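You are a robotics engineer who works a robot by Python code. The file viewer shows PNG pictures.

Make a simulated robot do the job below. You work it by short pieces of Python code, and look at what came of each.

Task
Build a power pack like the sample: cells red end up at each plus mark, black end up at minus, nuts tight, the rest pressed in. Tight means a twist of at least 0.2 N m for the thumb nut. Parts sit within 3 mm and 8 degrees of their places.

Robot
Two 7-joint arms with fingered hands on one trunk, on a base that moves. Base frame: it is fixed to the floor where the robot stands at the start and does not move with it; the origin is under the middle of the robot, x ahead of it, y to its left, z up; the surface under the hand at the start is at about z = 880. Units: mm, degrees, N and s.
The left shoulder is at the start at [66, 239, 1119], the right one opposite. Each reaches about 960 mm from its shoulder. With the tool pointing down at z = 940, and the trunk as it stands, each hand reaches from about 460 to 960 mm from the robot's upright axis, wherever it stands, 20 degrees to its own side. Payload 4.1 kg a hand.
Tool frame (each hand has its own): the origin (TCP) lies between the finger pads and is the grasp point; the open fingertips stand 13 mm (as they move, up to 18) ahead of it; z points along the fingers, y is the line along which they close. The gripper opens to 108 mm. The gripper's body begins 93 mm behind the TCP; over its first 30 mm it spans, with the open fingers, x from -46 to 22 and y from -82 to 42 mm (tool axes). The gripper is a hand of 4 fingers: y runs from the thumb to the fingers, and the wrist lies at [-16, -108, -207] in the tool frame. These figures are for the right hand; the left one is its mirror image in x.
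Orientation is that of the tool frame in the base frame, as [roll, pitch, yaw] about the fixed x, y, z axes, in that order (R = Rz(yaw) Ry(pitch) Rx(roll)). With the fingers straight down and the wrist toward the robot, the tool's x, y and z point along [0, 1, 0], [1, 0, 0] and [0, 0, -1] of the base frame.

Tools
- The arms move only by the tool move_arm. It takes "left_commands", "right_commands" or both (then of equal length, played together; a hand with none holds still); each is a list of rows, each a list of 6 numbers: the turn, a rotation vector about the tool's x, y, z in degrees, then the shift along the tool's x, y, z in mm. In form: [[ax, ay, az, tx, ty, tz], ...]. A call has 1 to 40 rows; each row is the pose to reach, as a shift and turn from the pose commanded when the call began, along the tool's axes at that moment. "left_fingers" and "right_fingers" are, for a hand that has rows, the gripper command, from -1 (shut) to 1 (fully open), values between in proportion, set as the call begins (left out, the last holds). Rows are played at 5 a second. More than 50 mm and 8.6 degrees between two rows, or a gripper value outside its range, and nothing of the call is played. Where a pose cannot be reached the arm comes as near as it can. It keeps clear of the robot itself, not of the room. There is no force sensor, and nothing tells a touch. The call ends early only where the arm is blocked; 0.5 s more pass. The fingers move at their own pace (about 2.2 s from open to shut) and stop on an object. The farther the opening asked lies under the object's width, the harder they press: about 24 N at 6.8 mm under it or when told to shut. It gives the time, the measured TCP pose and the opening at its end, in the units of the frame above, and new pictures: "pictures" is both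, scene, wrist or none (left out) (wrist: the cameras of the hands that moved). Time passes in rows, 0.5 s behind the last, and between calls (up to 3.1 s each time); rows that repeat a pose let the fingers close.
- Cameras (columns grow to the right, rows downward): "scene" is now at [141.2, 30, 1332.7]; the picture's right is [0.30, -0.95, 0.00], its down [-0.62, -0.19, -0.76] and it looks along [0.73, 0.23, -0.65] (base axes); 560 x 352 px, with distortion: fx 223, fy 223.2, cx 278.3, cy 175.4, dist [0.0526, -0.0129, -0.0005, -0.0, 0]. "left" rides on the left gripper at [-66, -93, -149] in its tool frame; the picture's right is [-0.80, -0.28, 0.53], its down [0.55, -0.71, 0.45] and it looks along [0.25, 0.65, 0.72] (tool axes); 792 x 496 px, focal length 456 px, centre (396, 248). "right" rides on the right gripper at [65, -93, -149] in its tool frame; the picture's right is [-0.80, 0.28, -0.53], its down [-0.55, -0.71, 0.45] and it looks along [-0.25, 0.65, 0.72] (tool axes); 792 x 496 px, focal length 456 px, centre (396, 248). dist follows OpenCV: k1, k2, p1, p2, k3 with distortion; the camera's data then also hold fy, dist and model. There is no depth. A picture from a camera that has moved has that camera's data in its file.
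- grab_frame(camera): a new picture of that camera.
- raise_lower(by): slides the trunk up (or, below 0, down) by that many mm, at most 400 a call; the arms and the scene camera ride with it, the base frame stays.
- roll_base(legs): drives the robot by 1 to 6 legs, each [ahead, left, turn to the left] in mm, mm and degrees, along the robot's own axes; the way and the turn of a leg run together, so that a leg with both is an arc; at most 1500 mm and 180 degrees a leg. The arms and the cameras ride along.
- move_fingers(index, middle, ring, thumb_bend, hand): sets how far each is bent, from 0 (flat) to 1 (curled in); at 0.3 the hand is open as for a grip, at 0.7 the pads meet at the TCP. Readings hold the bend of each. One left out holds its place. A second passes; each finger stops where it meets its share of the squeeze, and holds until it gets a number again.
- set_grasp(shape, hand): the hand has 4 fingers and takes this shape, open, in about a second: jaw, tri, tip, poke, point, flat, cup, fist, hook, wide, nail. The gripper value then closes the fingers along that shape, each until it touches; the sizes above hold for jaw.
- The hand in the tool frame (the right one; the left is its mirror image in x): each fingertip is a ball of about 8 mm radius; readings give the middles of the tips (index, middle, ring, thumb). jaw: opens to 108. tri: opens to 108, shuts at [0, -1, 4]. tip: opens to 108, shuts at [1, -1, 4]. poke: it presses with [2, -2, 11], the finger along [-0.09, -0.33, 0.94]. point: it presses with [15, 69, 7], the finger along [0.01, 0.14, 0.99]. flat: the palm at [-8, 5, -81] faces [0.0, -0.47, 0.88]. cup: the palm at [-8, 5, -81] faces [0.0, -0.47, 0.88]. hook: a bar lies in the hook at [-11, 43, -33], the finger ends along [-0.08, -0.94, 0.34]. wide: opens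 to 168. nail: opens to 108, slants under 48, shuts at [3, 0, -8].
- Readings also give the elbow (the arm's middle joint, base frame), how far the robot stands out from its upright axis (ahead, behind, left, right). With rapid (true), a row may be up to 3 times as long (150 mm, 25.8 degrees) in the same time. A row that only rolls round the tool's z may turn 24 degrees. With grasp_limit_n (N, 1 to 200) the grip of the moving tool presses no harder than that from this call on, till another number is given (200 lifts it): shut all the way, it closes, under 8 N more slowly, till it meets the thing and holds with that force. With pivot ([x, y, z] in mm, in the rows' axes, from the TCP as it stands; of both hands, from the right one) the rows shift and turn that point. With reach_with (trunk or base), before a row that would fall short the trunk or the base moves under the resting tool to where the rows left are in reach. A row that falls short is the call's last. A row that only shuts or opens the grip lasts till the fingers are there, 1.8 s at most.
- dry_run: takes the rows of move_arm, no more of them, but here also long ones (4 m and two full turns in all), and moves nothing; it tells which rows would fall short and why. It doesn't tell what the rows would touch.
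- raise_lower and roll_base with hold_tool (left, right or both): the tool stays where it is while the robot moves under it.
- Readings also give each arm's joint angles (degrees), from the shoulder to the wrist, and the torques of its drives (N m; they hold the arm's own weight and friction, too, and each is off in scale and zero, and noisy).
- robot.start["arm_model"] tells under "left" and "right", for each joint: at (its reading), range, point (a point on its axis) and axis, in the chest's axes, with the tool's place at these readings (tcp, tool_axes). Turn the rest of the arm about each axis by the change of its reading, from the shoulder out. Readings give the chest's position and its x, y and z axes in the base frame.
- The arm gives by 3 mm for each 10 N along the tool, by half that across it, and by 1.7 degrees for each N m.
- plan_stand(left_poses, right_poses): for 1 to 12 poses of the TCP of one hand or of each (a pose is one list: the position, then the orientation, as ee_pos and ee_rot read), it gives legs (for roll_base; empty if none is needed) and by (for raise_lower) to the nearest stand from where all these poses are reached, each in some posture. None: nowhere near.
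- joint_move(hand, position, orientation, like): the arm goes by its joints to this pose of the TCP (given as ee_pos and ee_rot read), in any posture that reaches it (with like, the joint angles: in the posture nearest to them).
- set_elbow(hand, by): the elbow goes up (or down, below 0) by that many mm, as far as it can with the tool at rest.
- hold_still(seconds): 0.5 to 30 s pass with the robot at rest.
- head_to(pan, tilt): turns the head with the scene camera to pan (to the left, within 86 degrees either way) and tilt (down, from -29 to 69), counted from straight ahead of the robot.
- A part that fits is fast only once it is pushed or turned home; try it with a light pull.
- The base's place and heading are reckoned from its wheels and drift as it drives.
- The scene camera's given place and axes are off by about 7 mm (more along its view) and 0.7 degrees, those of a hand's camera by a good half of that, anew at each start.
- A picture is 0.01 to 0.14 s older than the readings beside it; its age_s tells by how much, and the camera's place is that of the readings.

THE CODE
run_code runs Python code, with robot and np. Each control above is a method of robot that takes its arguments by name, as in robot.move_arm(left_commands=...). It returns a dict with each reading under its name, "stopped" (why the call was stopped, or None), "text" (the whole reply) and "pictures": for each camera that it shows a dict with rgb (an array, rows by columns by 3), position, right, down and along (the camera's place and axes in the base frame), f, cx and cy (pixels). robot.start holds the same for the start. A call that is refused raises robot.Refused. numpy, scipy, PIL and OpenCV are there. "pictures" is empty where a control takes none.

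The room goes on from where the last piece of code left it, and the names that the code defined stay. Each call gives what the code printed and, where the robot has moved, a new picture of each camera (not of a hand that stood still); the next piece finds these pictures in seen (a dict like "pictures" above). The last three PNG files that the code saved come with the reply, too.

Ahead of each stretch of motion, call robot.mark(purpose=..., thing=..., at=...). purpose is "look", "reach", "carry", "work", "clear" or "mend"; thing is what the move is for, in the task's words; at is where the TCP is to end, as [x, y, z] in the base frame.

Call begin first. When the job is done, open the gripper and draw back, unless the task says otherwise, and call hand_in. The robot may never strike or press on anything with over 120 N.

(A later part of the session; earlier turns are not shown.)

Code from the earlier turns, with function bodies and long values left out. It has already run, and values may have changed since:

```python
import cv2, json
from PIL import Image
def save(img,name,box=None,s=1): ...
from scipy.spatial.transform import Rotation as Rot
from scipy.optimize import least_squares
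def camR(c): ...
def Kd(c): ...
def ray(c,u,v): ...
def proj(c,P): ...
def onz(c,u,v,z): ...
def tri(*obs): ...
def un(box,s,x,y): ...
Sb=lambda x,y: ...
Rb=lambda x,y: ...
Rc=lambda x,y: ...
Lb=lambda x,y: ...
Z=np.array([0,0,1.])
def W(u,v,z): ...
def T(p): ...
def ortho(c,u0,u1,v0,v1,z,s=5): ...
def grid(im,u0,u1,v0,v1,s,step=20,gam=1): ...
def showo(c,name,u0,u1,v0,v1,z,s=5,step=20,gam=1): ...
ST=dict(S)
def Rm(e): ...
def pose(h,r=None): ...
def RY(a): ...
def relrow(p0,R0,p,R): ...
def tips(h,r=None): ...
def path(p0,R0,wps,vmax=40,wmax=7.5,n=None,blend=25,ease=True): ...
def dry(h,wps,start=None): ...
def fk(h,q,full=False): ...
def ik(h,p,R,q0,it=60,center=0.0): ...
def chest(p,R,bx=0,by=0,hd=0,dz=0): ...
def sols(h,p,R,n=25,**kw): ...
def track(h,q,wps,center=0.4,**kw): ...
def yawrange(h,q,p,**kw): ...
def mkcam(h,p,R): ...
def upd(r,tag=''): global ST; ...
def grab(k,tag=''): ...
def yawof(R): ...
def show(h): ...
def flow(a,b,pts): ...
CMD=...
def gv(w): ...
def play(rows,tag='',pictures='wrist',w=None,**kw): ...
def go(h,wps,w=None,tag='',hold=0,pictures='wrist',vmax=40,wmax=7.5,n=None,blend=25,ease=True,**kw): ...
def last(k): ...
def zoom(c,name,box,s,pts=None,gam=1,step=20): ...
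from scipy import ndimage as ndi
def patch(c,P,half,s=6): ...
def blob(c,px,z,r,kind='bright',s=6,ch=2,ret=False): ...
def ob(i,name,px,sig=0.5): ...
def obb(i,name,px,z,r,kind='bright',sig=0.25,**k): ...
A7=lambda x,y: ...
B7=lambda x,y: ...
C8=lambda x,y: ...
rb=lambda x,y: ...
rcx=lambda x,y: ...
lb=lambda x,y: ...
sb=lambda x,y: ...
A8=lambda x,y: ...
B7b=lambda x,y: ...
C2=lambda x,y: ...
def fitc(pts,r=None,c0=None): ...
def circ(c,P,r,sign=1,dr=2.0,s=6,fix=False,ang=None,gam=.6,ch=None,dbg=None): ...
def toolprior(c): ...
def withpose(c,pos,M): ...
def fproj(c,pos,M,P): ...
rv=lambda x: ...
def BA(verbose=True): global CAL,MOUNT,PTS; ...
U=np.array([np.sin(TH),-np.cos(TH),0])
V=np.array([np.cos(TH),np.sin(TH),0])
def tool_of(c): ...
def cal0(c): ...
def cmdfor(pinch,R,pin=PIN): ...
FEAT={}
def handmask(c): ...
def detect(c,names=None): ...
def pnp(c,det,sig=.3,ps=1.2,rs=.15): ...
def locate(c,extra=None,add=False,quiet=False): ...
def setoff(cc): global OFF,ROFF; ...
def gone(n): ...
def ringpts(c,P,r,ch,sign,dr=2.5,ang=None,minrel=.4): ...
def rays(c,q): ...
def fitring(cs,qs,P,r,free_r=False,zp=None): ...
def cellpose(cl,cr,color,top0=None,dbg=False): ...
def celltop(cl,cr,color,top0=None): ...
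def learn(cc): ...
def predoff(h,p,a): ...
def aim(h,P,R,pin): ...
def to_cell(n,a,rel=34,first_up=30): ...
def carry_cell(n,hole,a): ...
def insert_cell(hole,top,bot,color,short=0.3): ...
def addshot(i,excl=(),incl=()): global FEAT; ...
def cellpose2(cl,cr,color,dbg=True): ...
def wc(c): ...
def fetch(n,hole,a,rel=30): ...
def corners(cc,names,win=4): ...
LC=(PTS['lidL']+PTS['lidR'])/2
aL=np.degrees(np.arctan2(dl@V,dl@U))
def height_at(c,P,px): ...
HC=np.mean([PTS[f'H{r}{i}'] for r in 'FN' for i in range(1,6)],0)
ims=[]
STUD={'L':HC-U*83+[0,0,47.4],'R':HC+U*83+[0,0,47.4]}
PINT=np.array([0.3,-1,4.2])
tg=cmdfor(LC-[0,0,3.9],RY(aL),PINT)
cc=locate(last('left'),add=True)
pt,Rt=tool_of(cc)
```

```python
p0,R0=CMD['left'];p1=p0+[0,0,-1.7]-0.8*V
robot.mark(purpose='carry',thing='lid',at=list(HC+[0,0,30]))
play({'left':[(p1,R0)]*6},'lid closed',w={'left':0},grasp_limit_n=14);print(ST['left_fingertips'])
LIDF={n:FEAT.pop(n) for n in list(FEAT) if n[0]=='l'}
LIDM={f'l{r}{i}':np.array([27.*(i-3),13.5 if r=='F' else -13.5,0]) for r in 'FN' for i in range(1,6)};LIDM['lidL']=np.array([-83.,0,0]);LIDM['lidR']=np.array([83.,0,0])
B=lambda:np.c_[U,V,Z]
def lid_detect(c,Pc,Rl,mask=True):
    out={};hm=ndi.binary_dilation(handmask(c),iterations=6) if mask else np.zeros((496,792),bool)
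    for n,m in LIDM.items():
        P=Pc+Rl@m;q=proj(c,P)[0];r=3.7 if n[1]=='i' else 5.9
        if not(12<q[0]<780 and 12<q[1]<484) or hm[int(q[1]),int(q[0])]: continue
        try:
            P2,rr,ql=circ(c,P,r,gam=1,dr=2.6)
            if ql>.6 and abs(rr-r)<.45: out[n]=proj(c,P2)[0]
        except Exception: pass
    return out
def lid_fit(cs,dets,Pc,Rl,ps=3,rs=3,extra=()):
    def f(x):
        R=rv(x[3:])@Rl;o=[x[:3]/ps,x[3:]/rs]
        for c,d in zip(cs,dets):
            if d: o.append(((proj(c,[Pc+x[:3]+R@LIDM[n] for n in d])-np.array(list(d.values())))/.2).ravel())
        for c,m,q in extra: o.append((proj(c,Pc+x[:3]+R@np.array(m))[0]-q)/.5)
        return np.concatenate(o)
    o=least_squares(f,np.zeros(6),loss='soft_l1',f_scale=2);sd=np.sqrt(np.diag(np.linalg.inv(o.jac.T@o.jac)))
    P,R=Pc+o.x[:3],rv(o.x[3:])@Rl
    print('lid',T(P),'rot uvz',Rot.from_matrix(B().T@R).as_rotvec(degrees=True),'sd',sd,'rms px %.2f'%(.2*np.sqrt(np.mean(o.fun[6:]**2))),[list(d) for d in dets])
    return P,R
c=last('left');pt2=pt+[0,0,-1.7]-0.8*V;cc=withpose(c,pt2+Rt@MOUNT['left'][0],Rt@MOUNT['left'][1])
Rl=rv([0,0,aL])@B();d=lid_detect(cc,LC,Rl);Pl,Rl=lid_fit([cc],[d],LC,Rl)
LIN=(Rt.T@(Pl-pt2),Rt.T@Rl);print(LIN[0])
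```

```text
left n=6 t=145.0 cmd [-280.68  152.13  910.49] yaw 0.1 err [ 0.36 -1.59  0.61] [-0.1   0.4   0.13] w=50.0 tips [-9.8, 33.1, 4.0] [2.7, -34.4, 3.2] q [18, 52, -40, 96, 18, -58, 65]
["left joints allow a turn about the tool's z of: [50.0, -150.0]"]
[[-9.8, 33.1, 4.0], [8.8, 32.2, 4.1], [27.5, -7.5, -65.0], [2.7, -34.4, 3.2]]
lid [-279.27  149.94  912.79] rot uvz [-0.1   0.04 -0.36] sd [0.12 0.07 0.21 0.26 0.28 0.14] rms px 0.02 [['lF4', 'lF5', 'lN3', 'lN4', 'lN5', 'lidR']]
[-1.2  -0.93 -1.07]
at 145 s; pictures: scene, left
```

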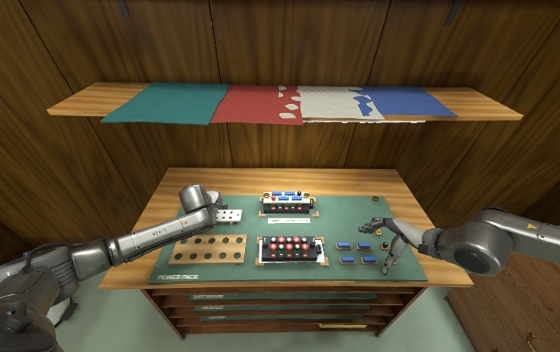

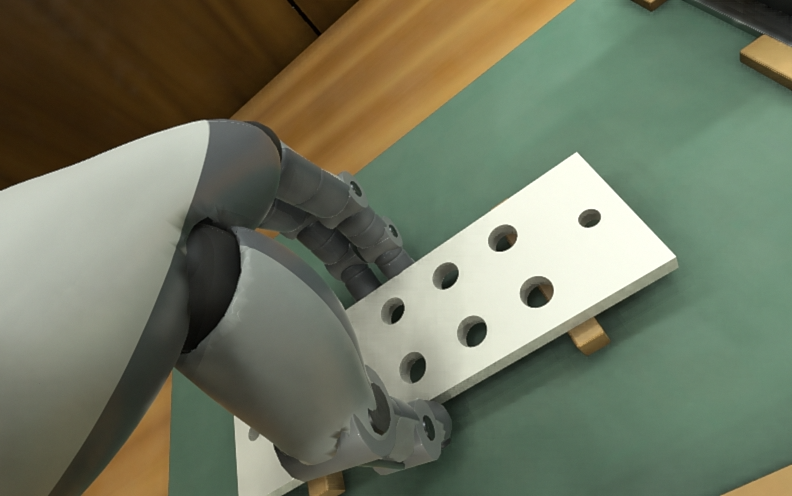

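```python
Rtool=B()@LIN[1].T;Ptop=HC*[1,1,0]+[0,0,970+6+7.7]
tg=aim('left',Ptop,Rtool,LIN[0]);p0,R0=CMD['left']
go('left',[(p0+[0,0,12],R0),(np.r_[p0[:2],1000]+20*U-10*V,R0),(tg[0]+[0,0,28],tg[1]),tg],vmax=28,blend=30,tag='lid hover')
cl=locate(last('left'));cr=locate(grab('right','lid hover'));pt,Rt=tool_of(cl)
Pl,Rl=pt+Rt@LIN[0],Rt@LIN[1];print(T(Pl))
zoom(cr,'a.png',(0,60,330,330),4,proj(cr,[Pl+Rl@m for m in LIDM.values()]),gam=.8)
```

```text
left n=17 t=149.6 cmd [  0.14   3.   982.08] yaw 0.6 err [ 0.75 -1.6   0.12] [-0.07  0.02 -0.34] w=49.4 tips [-9.3, 32.7, 3.5] [2.7, -34.4, 3.2] q [31, 28, -58, 113, 4, -99, 84]
["left joints allow a turn about the tool's z of: [270.0, -40.0]"]
loc left#68 n=6/7 rms 0.08 tool [  0.18   1.11 982.03] yaw 0.18 sd [0.1  0.16 0.34] tool-cmd [ 0.04 -1.89 -0.05] [-0.06 -0.01 -0.38] ['pN3', 'pN5', 'sp3', 'sp5', 'mN2', 'mN4'] ['pF2']
loc right#69 n=8/8 rms 0.07 tool [ 222.16  -94.39 1063.73] yaw 4.58 sd [0.37 0.44 0.67] ['pN1', 'pN3', 'pN5', 'sp1', 'sp3', 'sp5', 'mN2', 'mN4'] []
[  1.38   0.19 983.09]
at 150 s; pictures: scene, left, a.png
```

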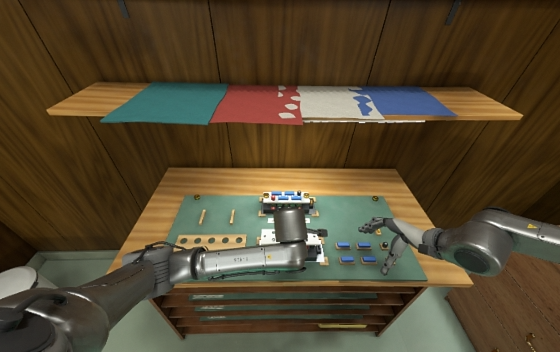

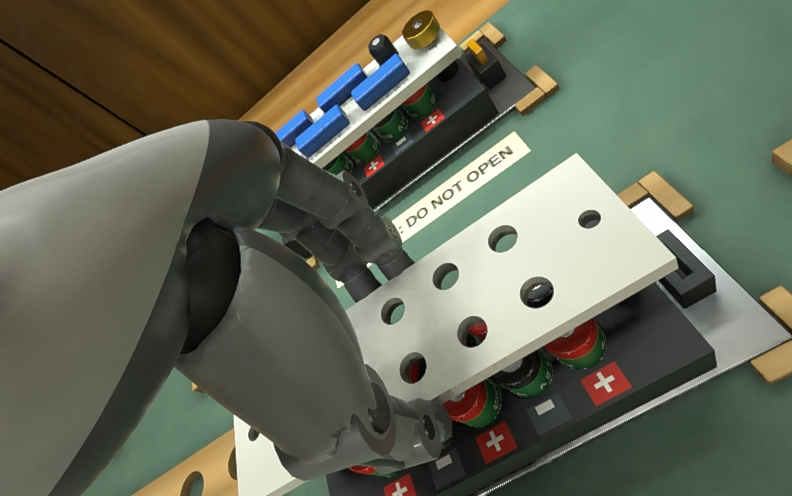

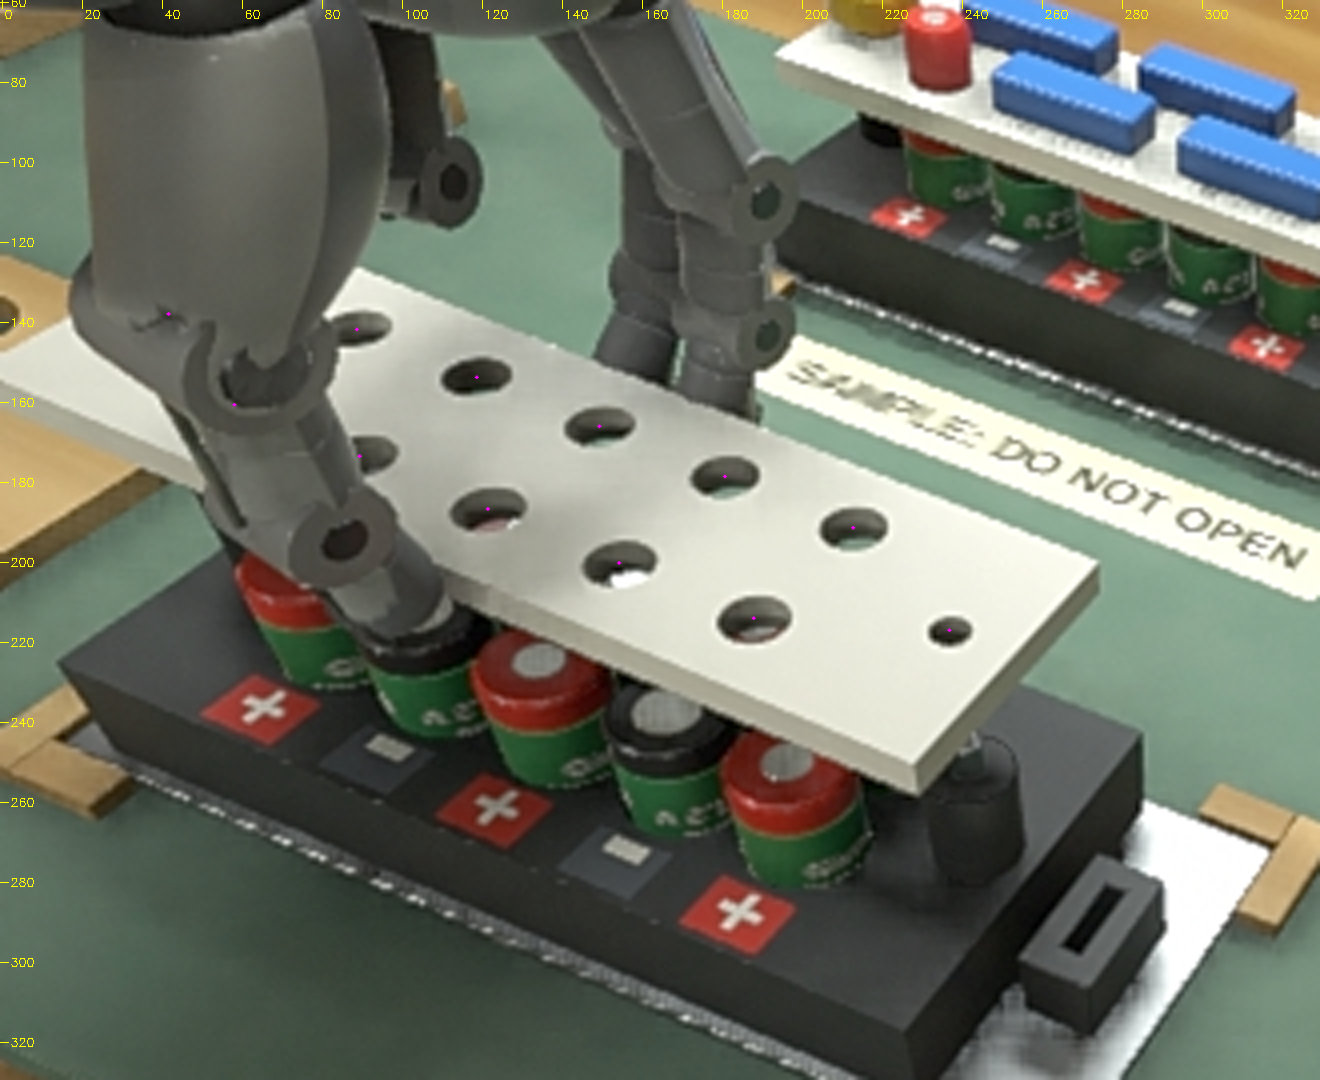

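```python
for n in ('pF2','pF4','mF1','mF3','mF5'): FEAT.pop(n,None)
def lid_state(Pl,Rl):
    cl=locate(last('left'),quiet=True);cl=locate(last('left'),extra=corners(cl,['labFR','labNR']))
    c=grab('right','lid');cr=locate(c,quiet=True);cr=locate(c,extra=corners(cr,['labFR','labNR','hFR','hNL']))
    pt,Rt=tool_of(cl);Pl,Rl=pt+Rt@LIN[0],Rt@LIN[1]
    dl=lid_detect(cl,Pl,Rl);dr_=lid_detect(cr,Pl,Rl,mask=False)
    lid_fit([cl],[dl],Pl,Rl);lid_fit([cr],[dr_],Pl,Rl)
    Pl,Rl=lid_fit([cl,cr],[dl,dr_],Pl,Rl)
    for k,n in (('L','lidL'),('R','lidR')): print(k,'hole foot - stud tip',T(Pl+Rl@(LIDM[n]-[0,0,7.7]))-T(STUD[k]))
    return cl,cr,Pl,Rl
cl,cr,Pl,Rl=lid_state(Pl,Rl)
```

```text
labFR [514.21 130.3 ] [-0.53  0.33]
labNR [531.19 149.9 ] [-0.61  0.34]
loc left#68 n=8/8 rms 0.16 tool [  0.23   1.1  982.34] yaw 0.14 sd [0.09 0.16 0.32] tool-cmd [ 0.09 -1.9   0.27] [-0.14 -0.06 -0.42] ['pN3', 'pN5', 'sp3', 'sp5', 'mN2', 'mN4', 'labFR', 'labNR'] []
labFR [338.43 196.31] [-0.13 -0.17]
labNR [328.   210.22] [-0.42 -0.22]
hFR [284.78 242.53] [0.49 0.37]
hNL [ 13.78 225.07] [-0.27  0.18]
loc right#70 n=12/12 rms 0.17 tool [ 221.93  -94.47 1063.71] yaw 4.54 sd [0.35 0.33 0.52] ['pN1', 'pN3', 'pN5', 'sp1', 'sp3', 'sp5', 'mN2', 'mN4', 'labFR', 'labNR', 'hFR', 'hNL'] []
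lid [  1.31   0.26 983.01] rot uvz [ 0.07  0.14 -0.29] sd [0.12 0.07 0.21 0.26 0.28 0.14] rms px 0.01 [['lF4', 'lF5', 'lN3', 'lN4', 'lN5', 'lidR']]
lid [  1.48   0.19 983.07] rot uvz [ 0.4   0.12 -0.37] sd [0.28 0.67 0.57 0.16 0.31 0.11] rms px 0.04 [['lF1', 'lF2', 'lF3', 'lF4', 'lF5', 'lN3', 'lN4', 'lN5', 'lidR']]
lid [  1.3    0.35 982.91] rot uvz [ 0.25  0.16 -0.31] sd [0.05 0.05 0.08 0.09 0.2  0.06] rms px 0.06 [['lF4', 'lF5', 'lN3', 'lN4', 'lN5', 'lidR'], ['lF1', 'lF2', 'lF3', 'lF4', 'lF5', 'lN3', 'lN4', 'lN5', 'lidR']]
L hole foot - stud tip [0.67 0.72 5.46]
R hole foot - stud tip [ 0.67 -0.18  5.  ]
at 150 s; pictures: none, as the robot has not moved
```

```python
def moved(cmd,P,dR,dP):
    p0,R0=cmd;return (P+dR@(p0-P)+dP,dR@R0)
dR=B()@Rl.T;dP=np.r_[(HC-Pl)[:2],0]-0.1*V
rows=[moved(CMD['left'],Pl,dR,dP-[0,0,z]) for z in (2,3.5,5.5,8)]
play({'left':rows},'lid start')
cl,cr,Pl,Rl=lid_state(Pl,Rl)
zoom(cr,'a.png',(0,110,330,330),4,gam=.8)
```

```text
left n=4 t=150.9 cmd [ -0.57   2.66 974.06] yaw 0.9 err [ 1.22 -0.66  0.34] [-0.02  0.28 -0.15] w=49.5 tips [-10.4, 32.9, 4.3] [2.7, -34.4, 3.2] q [31, 28, -58, 112, 4, -98, 84]
["left joints allow a turn about the tool's z of: [270.0, -40.0]"]
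labFR [513.38 121.53] [-0.36  0.13]
labNR [530.42 141.35] [-0.38  0.26]
loc left#71 n=7/8 rms 0.12 tool [ -0.67   0.8  974.95] yaw 0.67 sd [0.09 0.16 0.37] tool-cmd [-0.1  -1.85  0.89] [ 0.03  0.19 -0.2 ] ['pN3', 'pN5', 'sp3', 'sp5', 'mN4', 'labFR', 'labNR'] ['mN2']
labFR [338.34 196.27] [-0.31 -0.01]
labNR [327.9  210.18] [-0.38 -0.28]
hFR [284.64 242.49] [0.66 0.31]
hNL [ 13.64 225.02] [-0.28 -0.2 ]
loc right#72 n=12/12 rms 0.19 tool [ 222.02  -94.44 1063.88] yaw 4.56 sd [0.35 0.34 0.53] ['pN1', 'pN3', 'pN5', 'sp1', 'sp3', 'sp5', 'mN2', 'mN4', 'labFR', 'labNR', 'hFR', 'hNL'] []
lid [  0.45   0.1  975.55] rot uvz [-0.34 -0.91  0.04] sd [0.11 0.06 0.2  0.25 0.27 0.14] rms px 0.01 [['lF4', 'lF5', 'lN3', 'lN4', 'lN5', 'lidR']]
lid [  0.71  -0.04 975.6 ] rot uvz [-0.04 -1.01 -0.09] sd [0.28 0.69 0.6  0.17 0.31 0.12] rms px 0.08 [['lF1', 'lF2', 'lF3', 'lF4', 'lF5', 'lN3', 'lN4', 'lN5', 'lidR']]
lid [  0.43   0.21 975.36] rot uvz [-0.21 -0.95 -0.01] sd [0.05 0.05 0.08 0.09 0.2  0.06] rms px 0.09 [['lF4', 'lF5', 'lN3', 'lN4', 'lN5', 'lidR'], ['lF1', 'lF2', 'lF3', 'lF4', 'lF5', 'lN3', 'lN4', 'lN5', 'lidR']]
L hole foot - stud tip [-0.04  0.07 -3.7 ]
R hole foot - stud tip [-0.06  0.06 -0.95]
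at 151 s; pictures: scene, left, a.png
```

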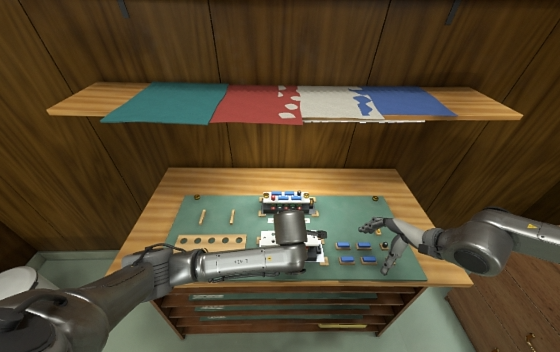

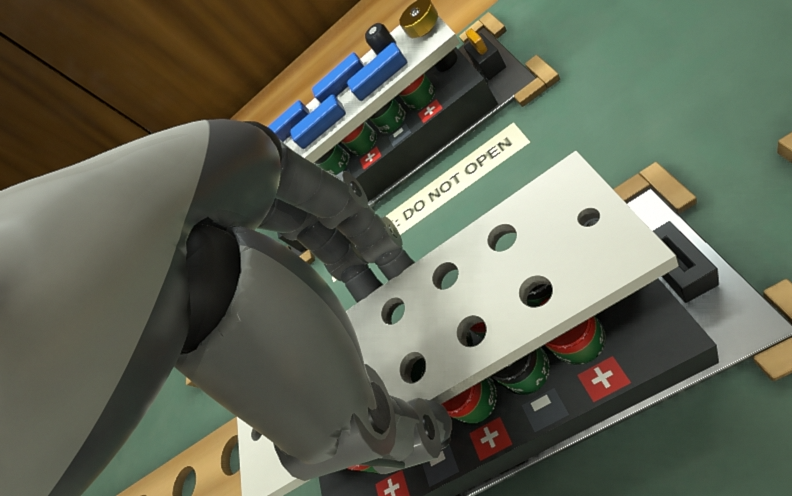

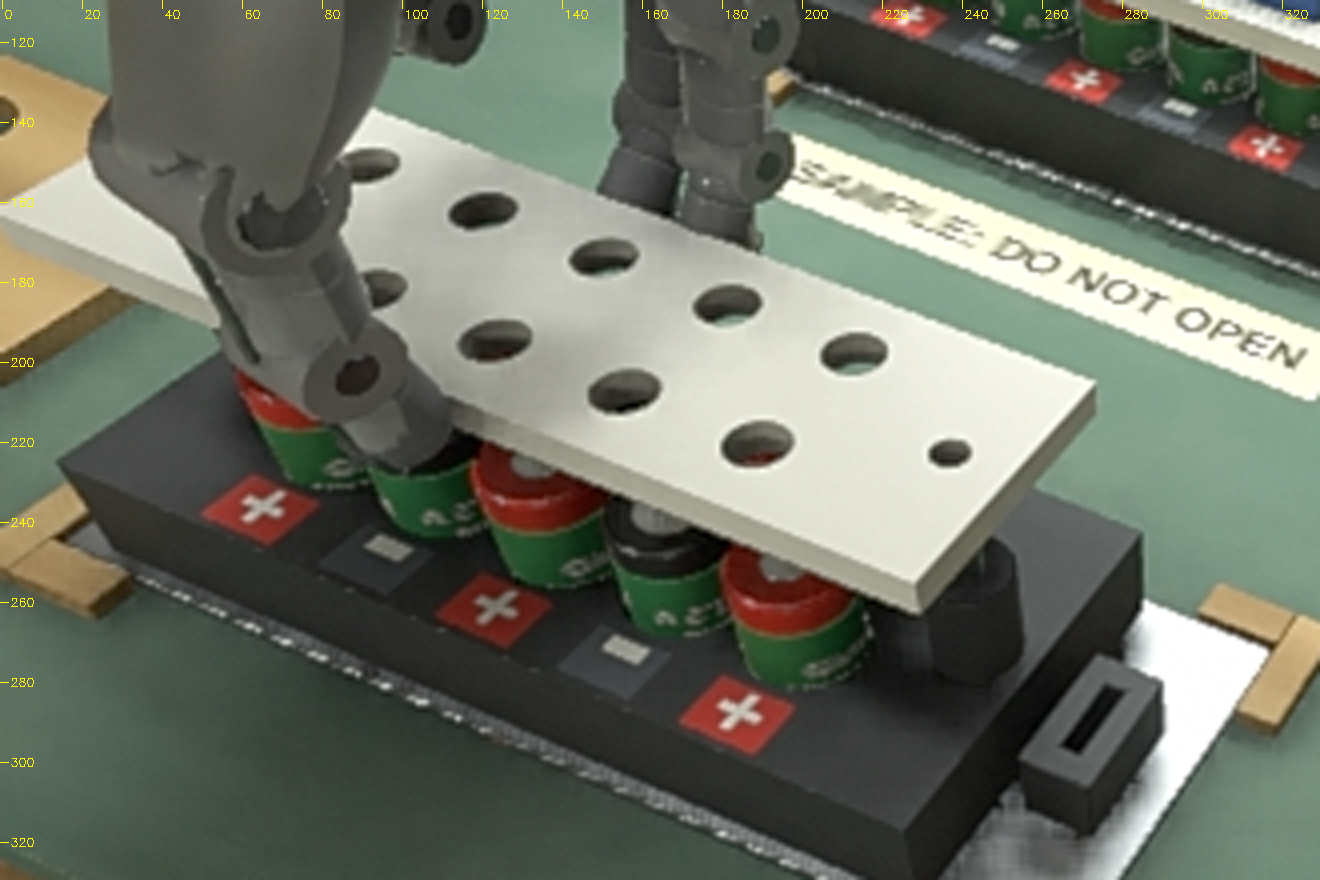

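```python
print(T(PTS['slidNL']),T(PTS['slidNR']),T(PTS['sred']))
A=np.radians(np.arange(0,360,30))
def ringw(P,r): return [P+r*(np.cos(a)*U+np.sin(a)*V) for a in A]
a=zoom(cl,None,(565,195,615,240),12,proj(cl,ringw(STUD['R'],3)),gam=.7,step=10)
b=zoom(CAL[68],None,(565,195,615,240),12,gam=.7,step=10)
Image.fromarray(np.hstack([a,b])).save('a.png')
a=zoom(cr,None,(215,205,285,275),9,proj(cr,ringw(STUD['R'],3)+ringw(STUD['R']-[0,0,23.8],9)),gam=.55,step=10)
b=zoom(cl,None,(225,405,295,475),9,proj(cl,ringw(STUD['L'],3)+[Pl+Rl@LIDM['lidL']]),gam=.7,step=10)
Image.fromarray(np.hstack([a,b])).save('b.png')
# thickness from the near right corner
for c in (cl,cr):
    for m in ([95,-28,0],[95,28,0]): print(proj(c,[Pl+Rl@(np.array(m)-[0,0,t]) for t in (0,6,7,8)]).round(1).tolist())
a=zoom(cl,None,(655,245,700,290),12,gam=1,step=5);b=zoom(cr,None,(210,235,255,280),12,gam=1,step=5);Image.fromarray(np.hstack([a,b])).save('c.png')
```

```text
[-94.58 181.88 952.91] [ 94.87 184.22 952.79] [-53.68 196.35 971.42]
[[674.9, 255.2], [677.2, 263.2], [677.5, 264.5], [677.9, 265.8]]
[[575.5, 150.1], [579.7, 159.0], [580.4, 160.5], [581.1, 161.9]]
[[228.0, 255.1], [229.1, 261.1], [229.3, 262.0], [229.5, 263.0]]
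[[273.4, 205.0], [273.8, 211.0], [273.9, 212.0], [274.0, 212.9]]
at 151 s; pictures: a.png, b.png, c.png
```

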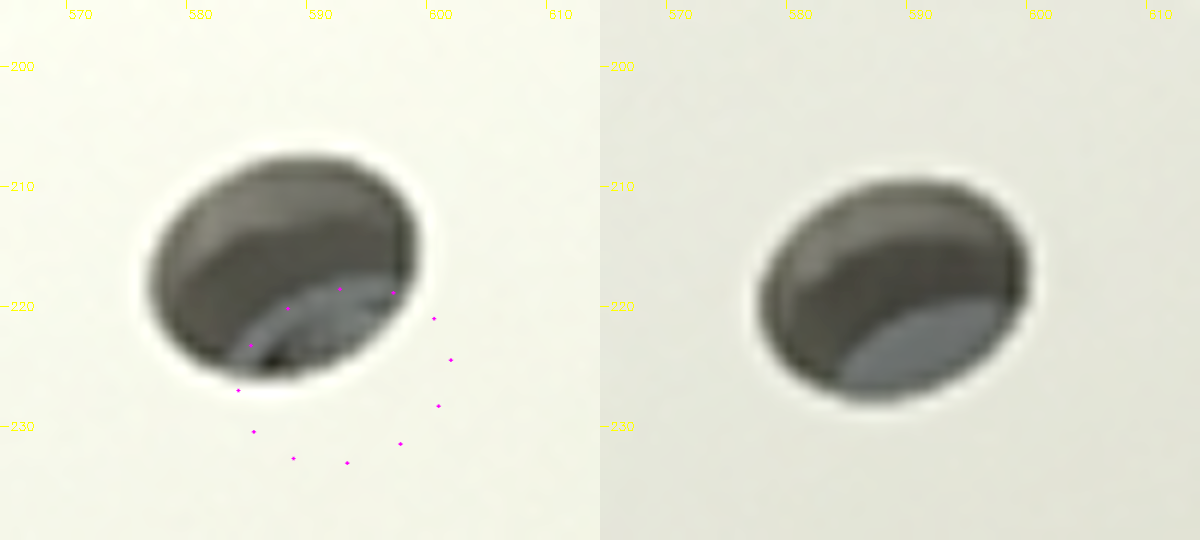

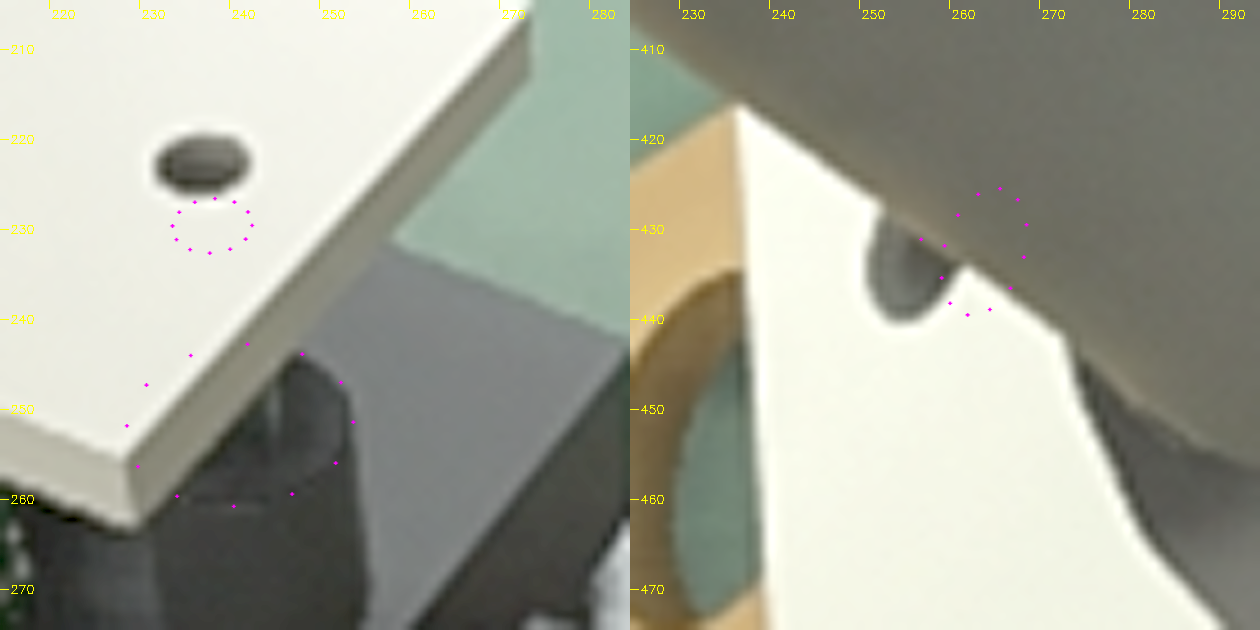

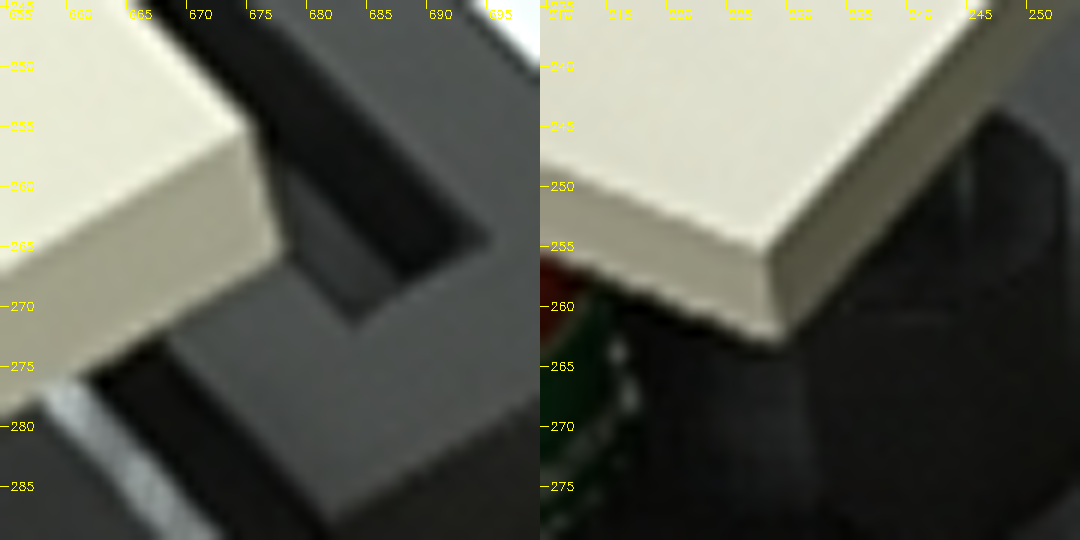

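```python
pt,Rt=tool_of(cl);dl=lid_detect(cl,Pl,Rl);Pl1,Rl1=lid_fit([cl],[dl],Pl,Rl)
A=np.radians(np.arange(0,360,10))
ims=[]
for zz in (970,):
    im=ortho(cl,76,91,-7.5,7.5,zz,50);im=np.clip((im.astype(float)-20)*2.2,0,255).astype(np.uint8).copy()
    def dr(P,r,col):
        for p in ringw(P,r):
            q=T(onz(cl,*proj(cl,p)[0],zz));cv2.circle(im,(int((q[0]-76)*50),int((7.5-q[1])*50)),2,col,-1)
    h=Pl1+Rl1@LIDM['lidR'];dr(h,3.7,(255,0,0));dr(h-8*Rl1[:,2],3.7,(0,255,0));dr(STUD['R'],2.4,(255,0,255));dr(STUD['R']-[0,0,.6],3,(0,128,255))
    Image.fromarray(im).save('a.png')
print(T(h),T(cl['position']))
```

```text
lid [  0.45   0.09 975.56] rot uvz [-0.34 -0.89  0.04] sd [0.11 0.06 0.21 0.25 0.27 0.14] rms px 0.02 [['lF4', 'lF5', 'lN3', 'lN4', 'lN5', 'lidR']]
[ 83.44   0.16 976.85] [  65.69  -91.23 1123.13]
at 151 s; pictures: a.png
```

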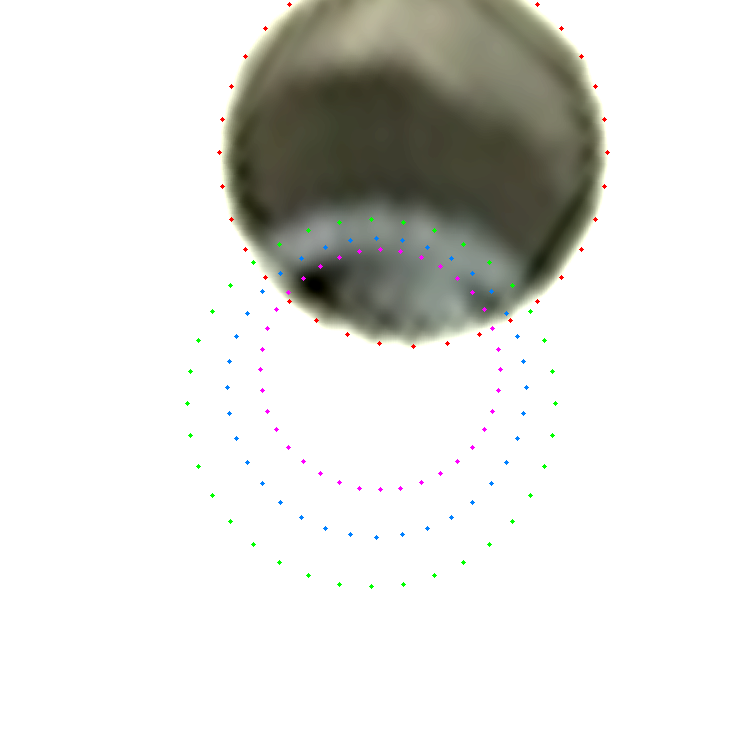

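```python
robot.mark(purpose='work',thing='lid onto the studs',at=list(HC+[0,0,30]))
c0=CMD['left'];piv=STUD['L']
rows=[moved(c0,Pl,rv(np.array([0,0,y])+V*pt_),U*u+V*v-Z*z) for y,pt_,u,v,z in ((-.15,0,0,-.25,.3),(-.3,.3,.3,-.4,1),(-.25,.5,.3,-.2,2),(-.2,.5,.1,-.2,3))]
play({'left':rows},'lid ease')
cl,cr,Pl,Rl=lid_state(Pl,Rl)
zoom(cr,'a.png',(0,110,330,330),4,gam=.8)
```

```text
left n=4 t=152.2 cmd [ -0.47   2.46 971.07] yaw 0.7 err [-0.29 -1.89 -0.17] [ 0.08  0.28 -0.05] w=49.5 tips [-10.4, 32.9, 4.3] [2.7, -34.4, 3.2] q [31, 28, -58, 112, 4, -98, 84]
["left joints allow a turn about the tool's z of: [270.0, -30.0]"]
labFR [512.13 116.68] [-0.46  0.26]
labNR [529.27 136.37] [-0.55  0.1 ]
loc left#73 n=7/8 rms 0.16 tool [ -0.85   0.41 971.75] yaw 0.61 sd [0.09 0.15 0.37] tool-cmd [-0.39 -2.05  0.67] [ 0.09  0.27 -0.06] ['pN3', 'pN5', 'sp3', 'sp5', 'mN4', 'labFR', 'labNR'] ['mN2']
labFR [338.36 196.25] [-0.38 -0.1 ]
labNR [327.91 210.16] [-0.33 -0.32]
hFR [284.65 242.48] [0.6  0.33]
hNL [ 13.62 225.01] [-0.25 -0.23]
loc right#74 n=12/12 rms 0.19 tool [ 222.04  -94.41 1063.84] yaw 4.56 sd [0.35 0.34 0.53] ['pN1', 'pN3', 'pN5', 'sp1', 'sp3', 'sp5', 'mN2', 'mN4', 'labFR', 'labNR', 'hFR', 'hNL'] []
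lid [  0.27  -0.31 972.35] rot uvz [-0.22 -0.31 -0.02] sd [0.11 0.07 0.2  0.25 0.27 0.14] rms px 0.01 [['lF4', 'lF5', 'lN3', 'lN4', 'lN5', 'lidR']]
lid [  0.57  -0.62 972.84] rot uvz [-0.23 -0.35 -0.01] sd [0.28 0.69 0.61 0.2  0.32 0.14] rms px 0.04 [['lF2', 'lF3', 'lF4', 'lF5', 'lN3', 'lN4', 'lN5', 'lidR']]
lid [  0.28  -0.38 972.5 ] rot uvz [-0.23 -0.26  0.01] sd [0.06 0.05 0.09 0.11 0.2  0.07] rms px 0.06 [['lF4', 'lF5', 'lN3', 'lN4', 'lN5', 'lidR'], ['lF2', 'lF3', 'lF4', 'lF5', 'lN3', 'lN4', 'lN5', 'lidR']]
L hole foot - stud tip [-0.29 -0.55 -5.56]
R hole foot - stud tip [-0.29 -0.51 -4.8 ]
at 152 s; pictures: scene, a.png
```

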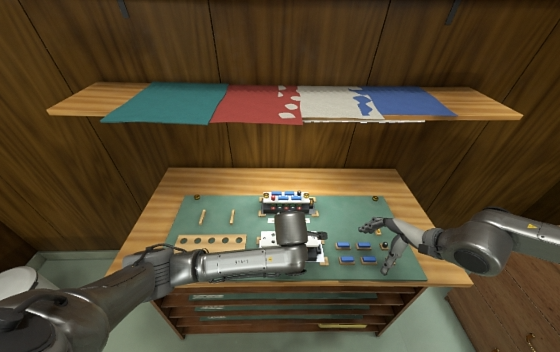

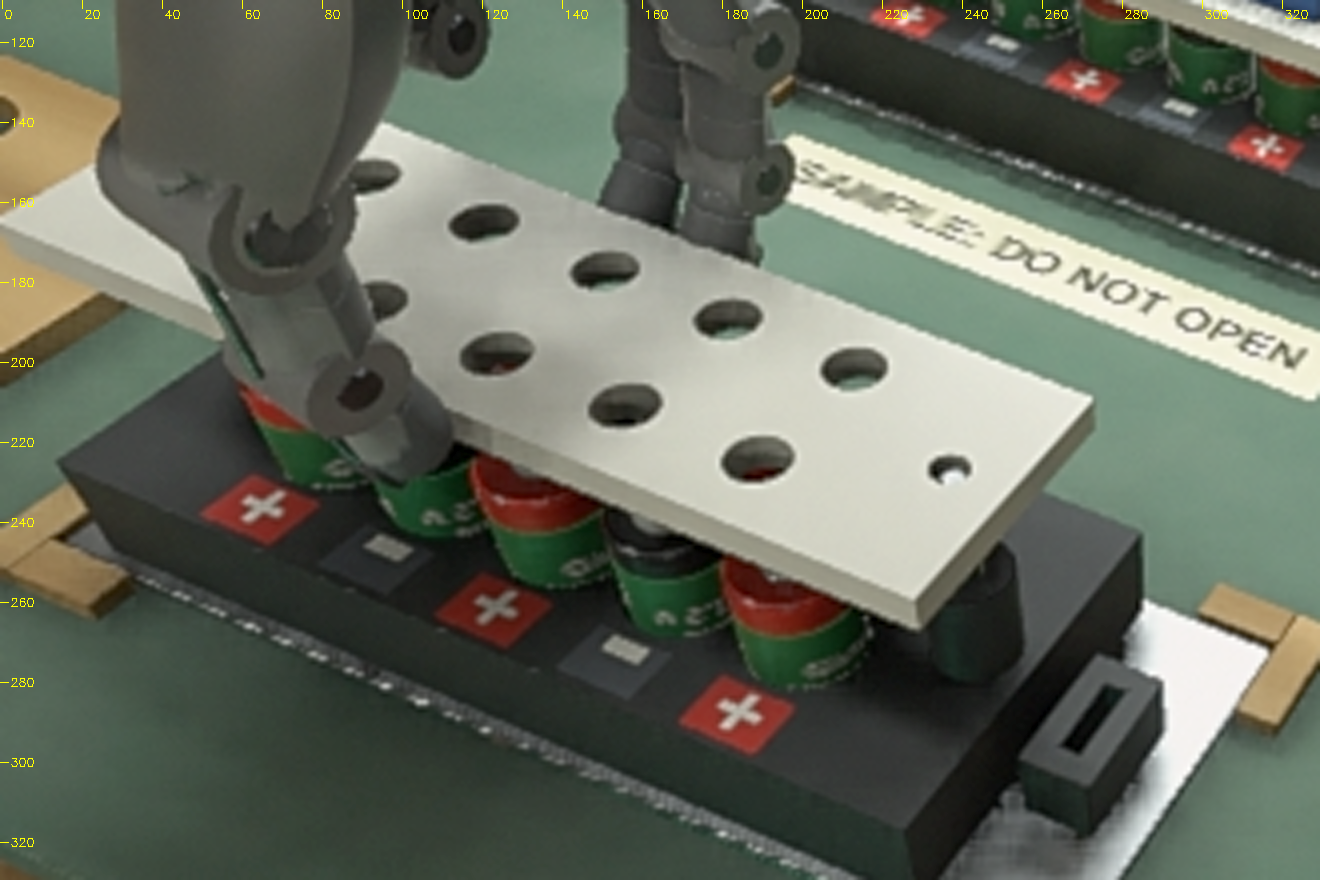

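```python
p0,R0=CMD['left']
go('left',[(p0+0.1*U-[0,0,18.8],R0)],n=6,tag='lid down')
FEAT.pop('mN2',None)
cl=locate(last('left'));cr=locate(grab('right','lid down'));pt,Rt=tool_of(cl);Pl,Rl=pt+Rt@LIN[0],Rt@LIN[1]
dl=lid_detect(cl,Pl,Rl);dr_=lid_detect(cr,Pl,Rl,mask=False);dl.pop('lidR',0);dr_.pop('lidR',0)
Pl,Rl=lid_fit([cl,cr],[dl,dr_],Pl,Rl)
zoom(cr,'a.png',(0,110,330,330),4,gam=.8)
```

```text
left n=6 t=154.1 cmd [ -0.37   2.46 952.27] yaw 0.7 err [ 0.28 -2.43 -0.37] [0.08 0.28 0.05] w=50.7 tips [-8.7, 32.8, 4.1] [2.7, -34.4, 3.2] q [30, 27, -59, 109, 2, -96, 85]
["left joints allow a turn about the tool's z of: [270.0, -30.0]"]
loc left#75 n=5/5 rms 0.09 tool [ -0.46   0.59 952.62] yaw 0.68 sd [0.11 0.14 0.37] tool-cmd [-0.09 -1.87  0.35] [0.07 0.29 0.01] ['pN3', 'pN5', 'sp3', 'sp5', 'mN4'] []
loc right#76 n=7/7 rms 0.08 tool [ 222.25  -94.37 1063.86] yaw 4.60 sd [0.37 0.44 0.68] ['pN1', 'pN3', 'pN5', 'sp1', 'sp3', 'sp5', 'mN4'] []
lid [  0.43  -0.17 954.07] rot uvz [-1.16  0.09 -0.05] sd [0.07 0.07 0.11 0.15 0.21 0.09] rms px 0.04 [['lF4', 'lF5', 'lN3', 'lN4', 'lN5'], ['lF2', 'lF3', 'lF4', 'lF5', 'lN3', 'lN4', 'lN5']]
at 154 s; pictures: scene, left, a.png
```

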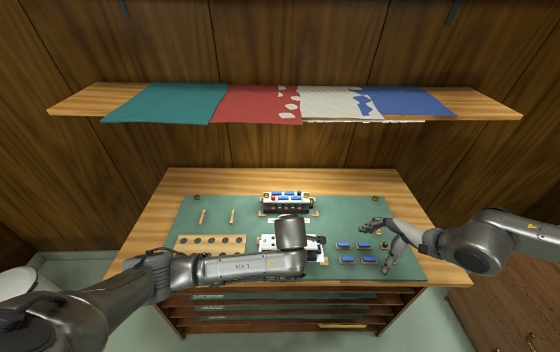

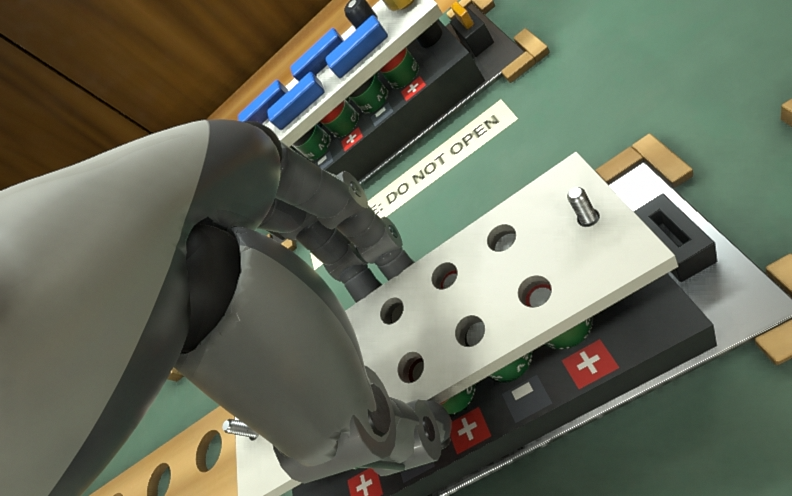

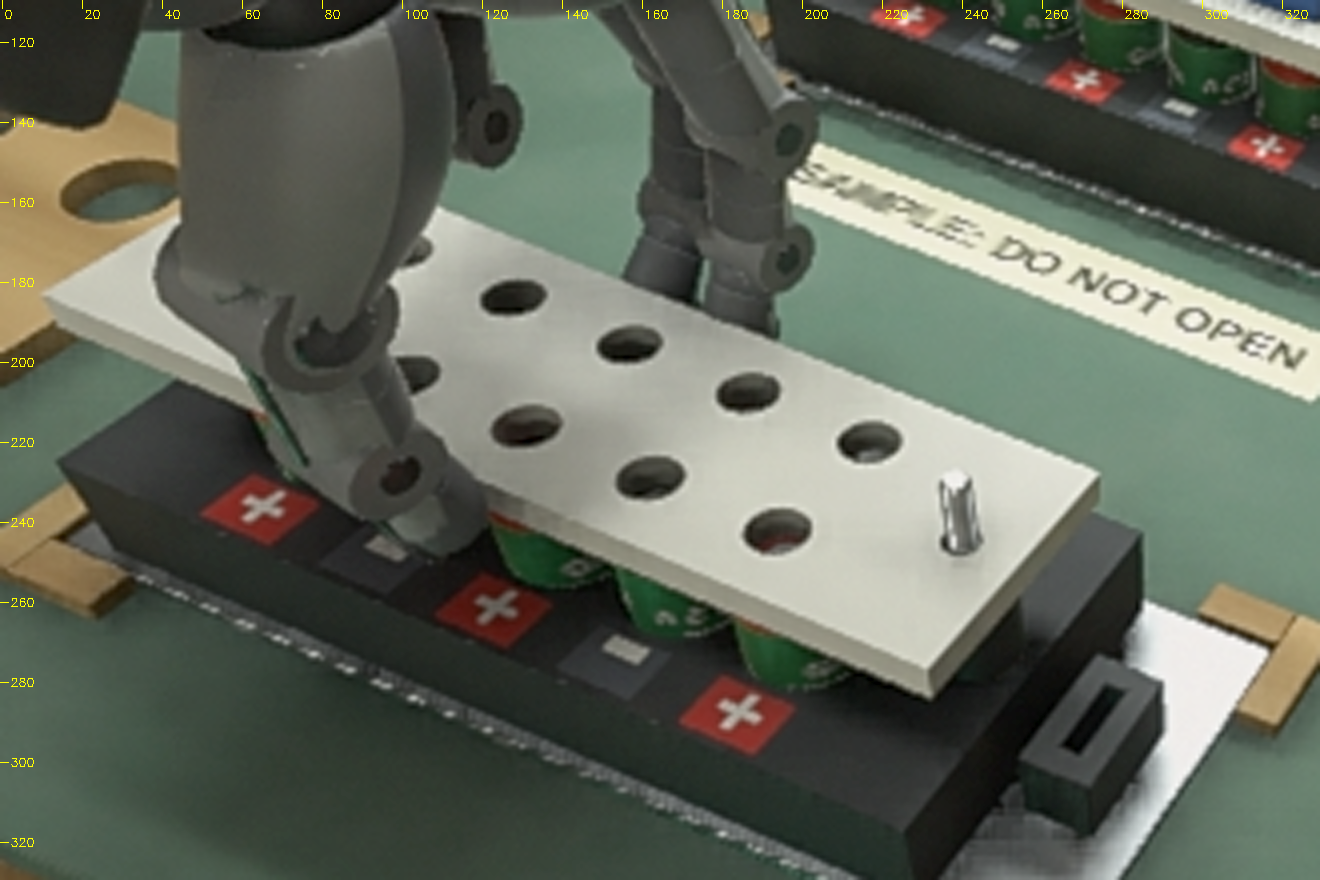

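```python
a=zoom(CAL[2],None,(428,194,468,234),12,gam=.7,step=10);b=zoom(CAL[7],None,(28,0,68,40),12,gam=.7,step=10);c_=zoom(CAL[8],None,(455,15,515,75),8,gam=.7,step=10)
Image.fromarray(np.hstack([a,b,c_])).save('a.png')
P,e=tri((CAL[2],*lb(91,464)),(CAL[7],47.3,15.8));print(T(P),e)
print(T(onz(CAL[2],*lb(91,464),908)))
zoom(CAL[71] if 71 in CAL else cl,'b.png',(390,0,510,90),9,gam=.7,step=10)
```

```text
[-388.8   259.06  906.1 ] [0.64 0.64]
[-389.21  256.47  908.  ]
at 154 s; pictures: a.png, b.png
```

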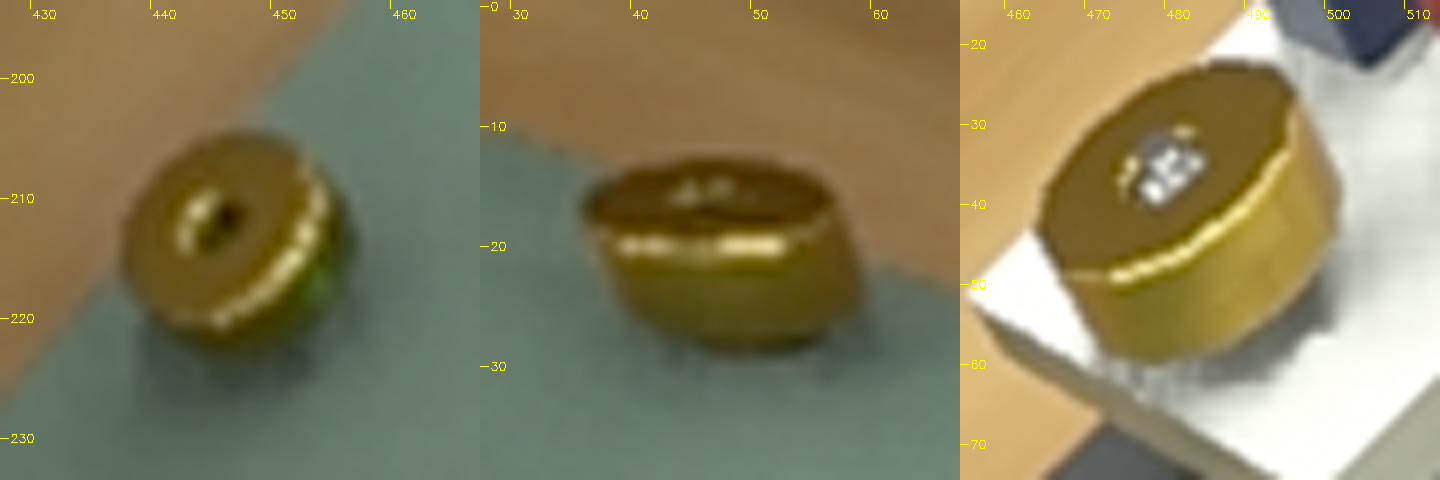

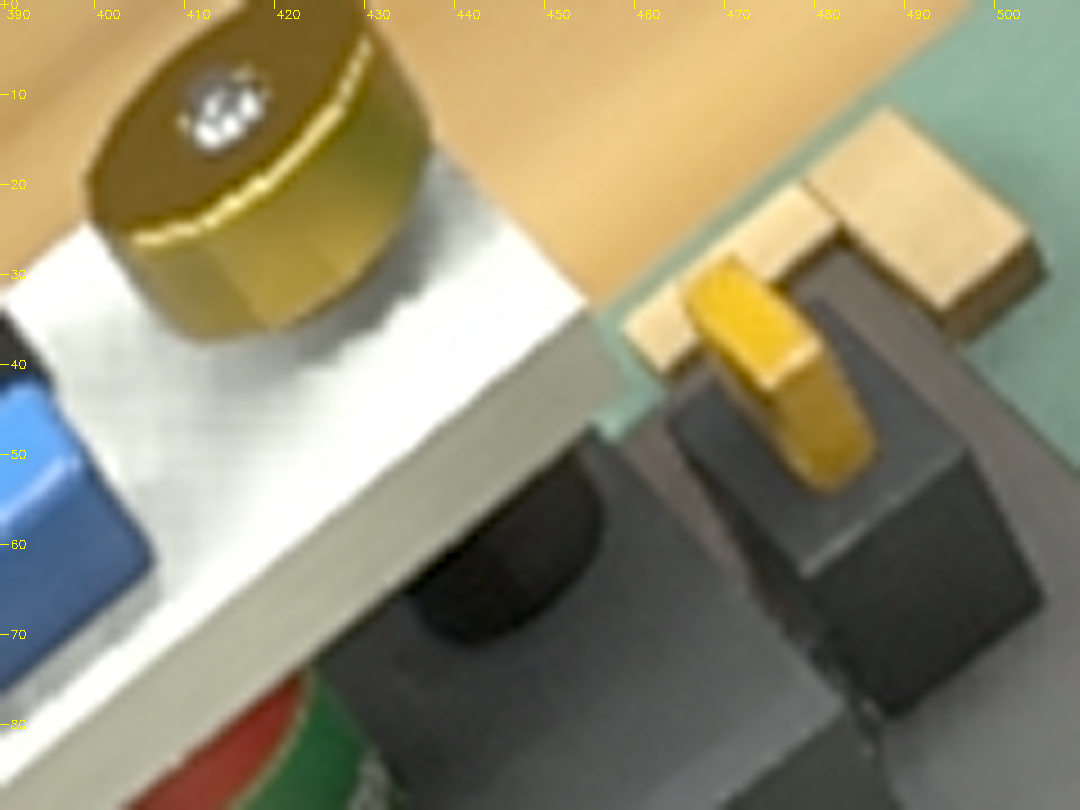

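```python
NUTL=W(-389,258,907)
p0,R0=CMD['left'];tg=aim('left',NUTL+[0,0,38],RY(30),np.array([0,-1,4.]))
print(dry('left',[(p0+[0,0,50],R0),tg,(tg[0]-[0,0,45],tg[1])]).split('\n')[0])
robot.mark(purpose='clear',thing='lid',at=list(p0+[0,0,45]))
play({'left':[CMD['left']]},'release','none',w={'left':66})
robot.mark(purpose='reach',thing='left thumb nut',at=list(tg[0]))
go('left',[(np.r_[p0[:2],1015],R0),(W(-200,100,1015),RY(12)),(np.r_[tg[0][:2],985],tg[1]),tg],vmax=38,blend=30,tag='over nut L')
cl=cal0(last('left'));c=grab('right','lid on');cr=locate(c);cr=locate(c,extra=corners(cr,['labFR','labNR','hFR','hNL']))
dr_=lid_detect(cr,Pl,Rl,mask=False);dr_.pop('lidR',0);dr_.pop('lidL',0);Pl,Rl=lid_fit([cr],[dr_],Pl,B(),ps=.5,rs=1)
q=proj(cl,NUTL)[0].astype(int);zoom(cl,'a.png',(q[0]-60,q[1]-55,q[0]+60,q[1]+55),8,proj(cl,ringw(NUTL,12)),gam=.7,step=10)
```

```text
every row is in reach
left n=1 t=155.6 cmd [ -0.37   2.46 952.27] yaw 0.7 err [ 0.09 -2.05 -0.47] [0.08 0.28 0.05] w=66.7 tips [-9.7, 39.7, 4.3] [4.5, -41.1, 2.6] q [30, 27, -59, 109, 2, -96, 84]
["left joints allow a turn about the tool's z of: [270.0, -30.0]"]
left n=17 t=160.1 cmd [-389.95  260.34  948.19] yaw 30.0 err [-0.96 -1.95  0.51] [-0.05  0.12 -0.27] w=66.8 tips [-10.4, 41.3, 4.4] [4.5, -41.1, 2.6] q [29, 49, -34, 72, 22, -66, 73]
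["left joints allow a turn about the tool's z of: [90.0, -60.0]"]
loc right#78 n=7/7 rms 0.07 tool [ 221.04  -93.81 1064.16] yaw 4.57 sd [0.37 0.44 0.69] ['pN1', 'pN3', 'pN5', 'sp1', 'sp3', 'sp5', 'mN4'] []
labFR [338.97 196.64] [-0.16 -0.12]
labNR [328.54 210.6 ] [-0.25 -0.04]
hFR [285.44 243.19] [0.46 0.32]
hNL [ 14.07 225.64] [-0.37  0.07]
loc right#78 n=11/11 rms 0.15 tool [ 220.71  -93.88 1064.13] yaw 4.53 sd [0.35 0.33 0.52] ['pN1', 'pN3', 'pN5', 'sp1', 'sp3', 'sp5', 'mN4', 'labFR', 'labNR', 'hFR', 'hNL'] []
lid [  0.46  -0.17 953.85] rot uvz [-0.01 -0.2  -0.12] sd [0.13 0.32 0.3  0.14 0.25 0.09] rms px 0.03 [['lF1', 'lF2', 'lF3', 'lF4', 'lF5', 'lN1', 'lN2', 'lN3', 'lN4', 'lN5']]
at 160 s; pictures: scene, left, a.png
```

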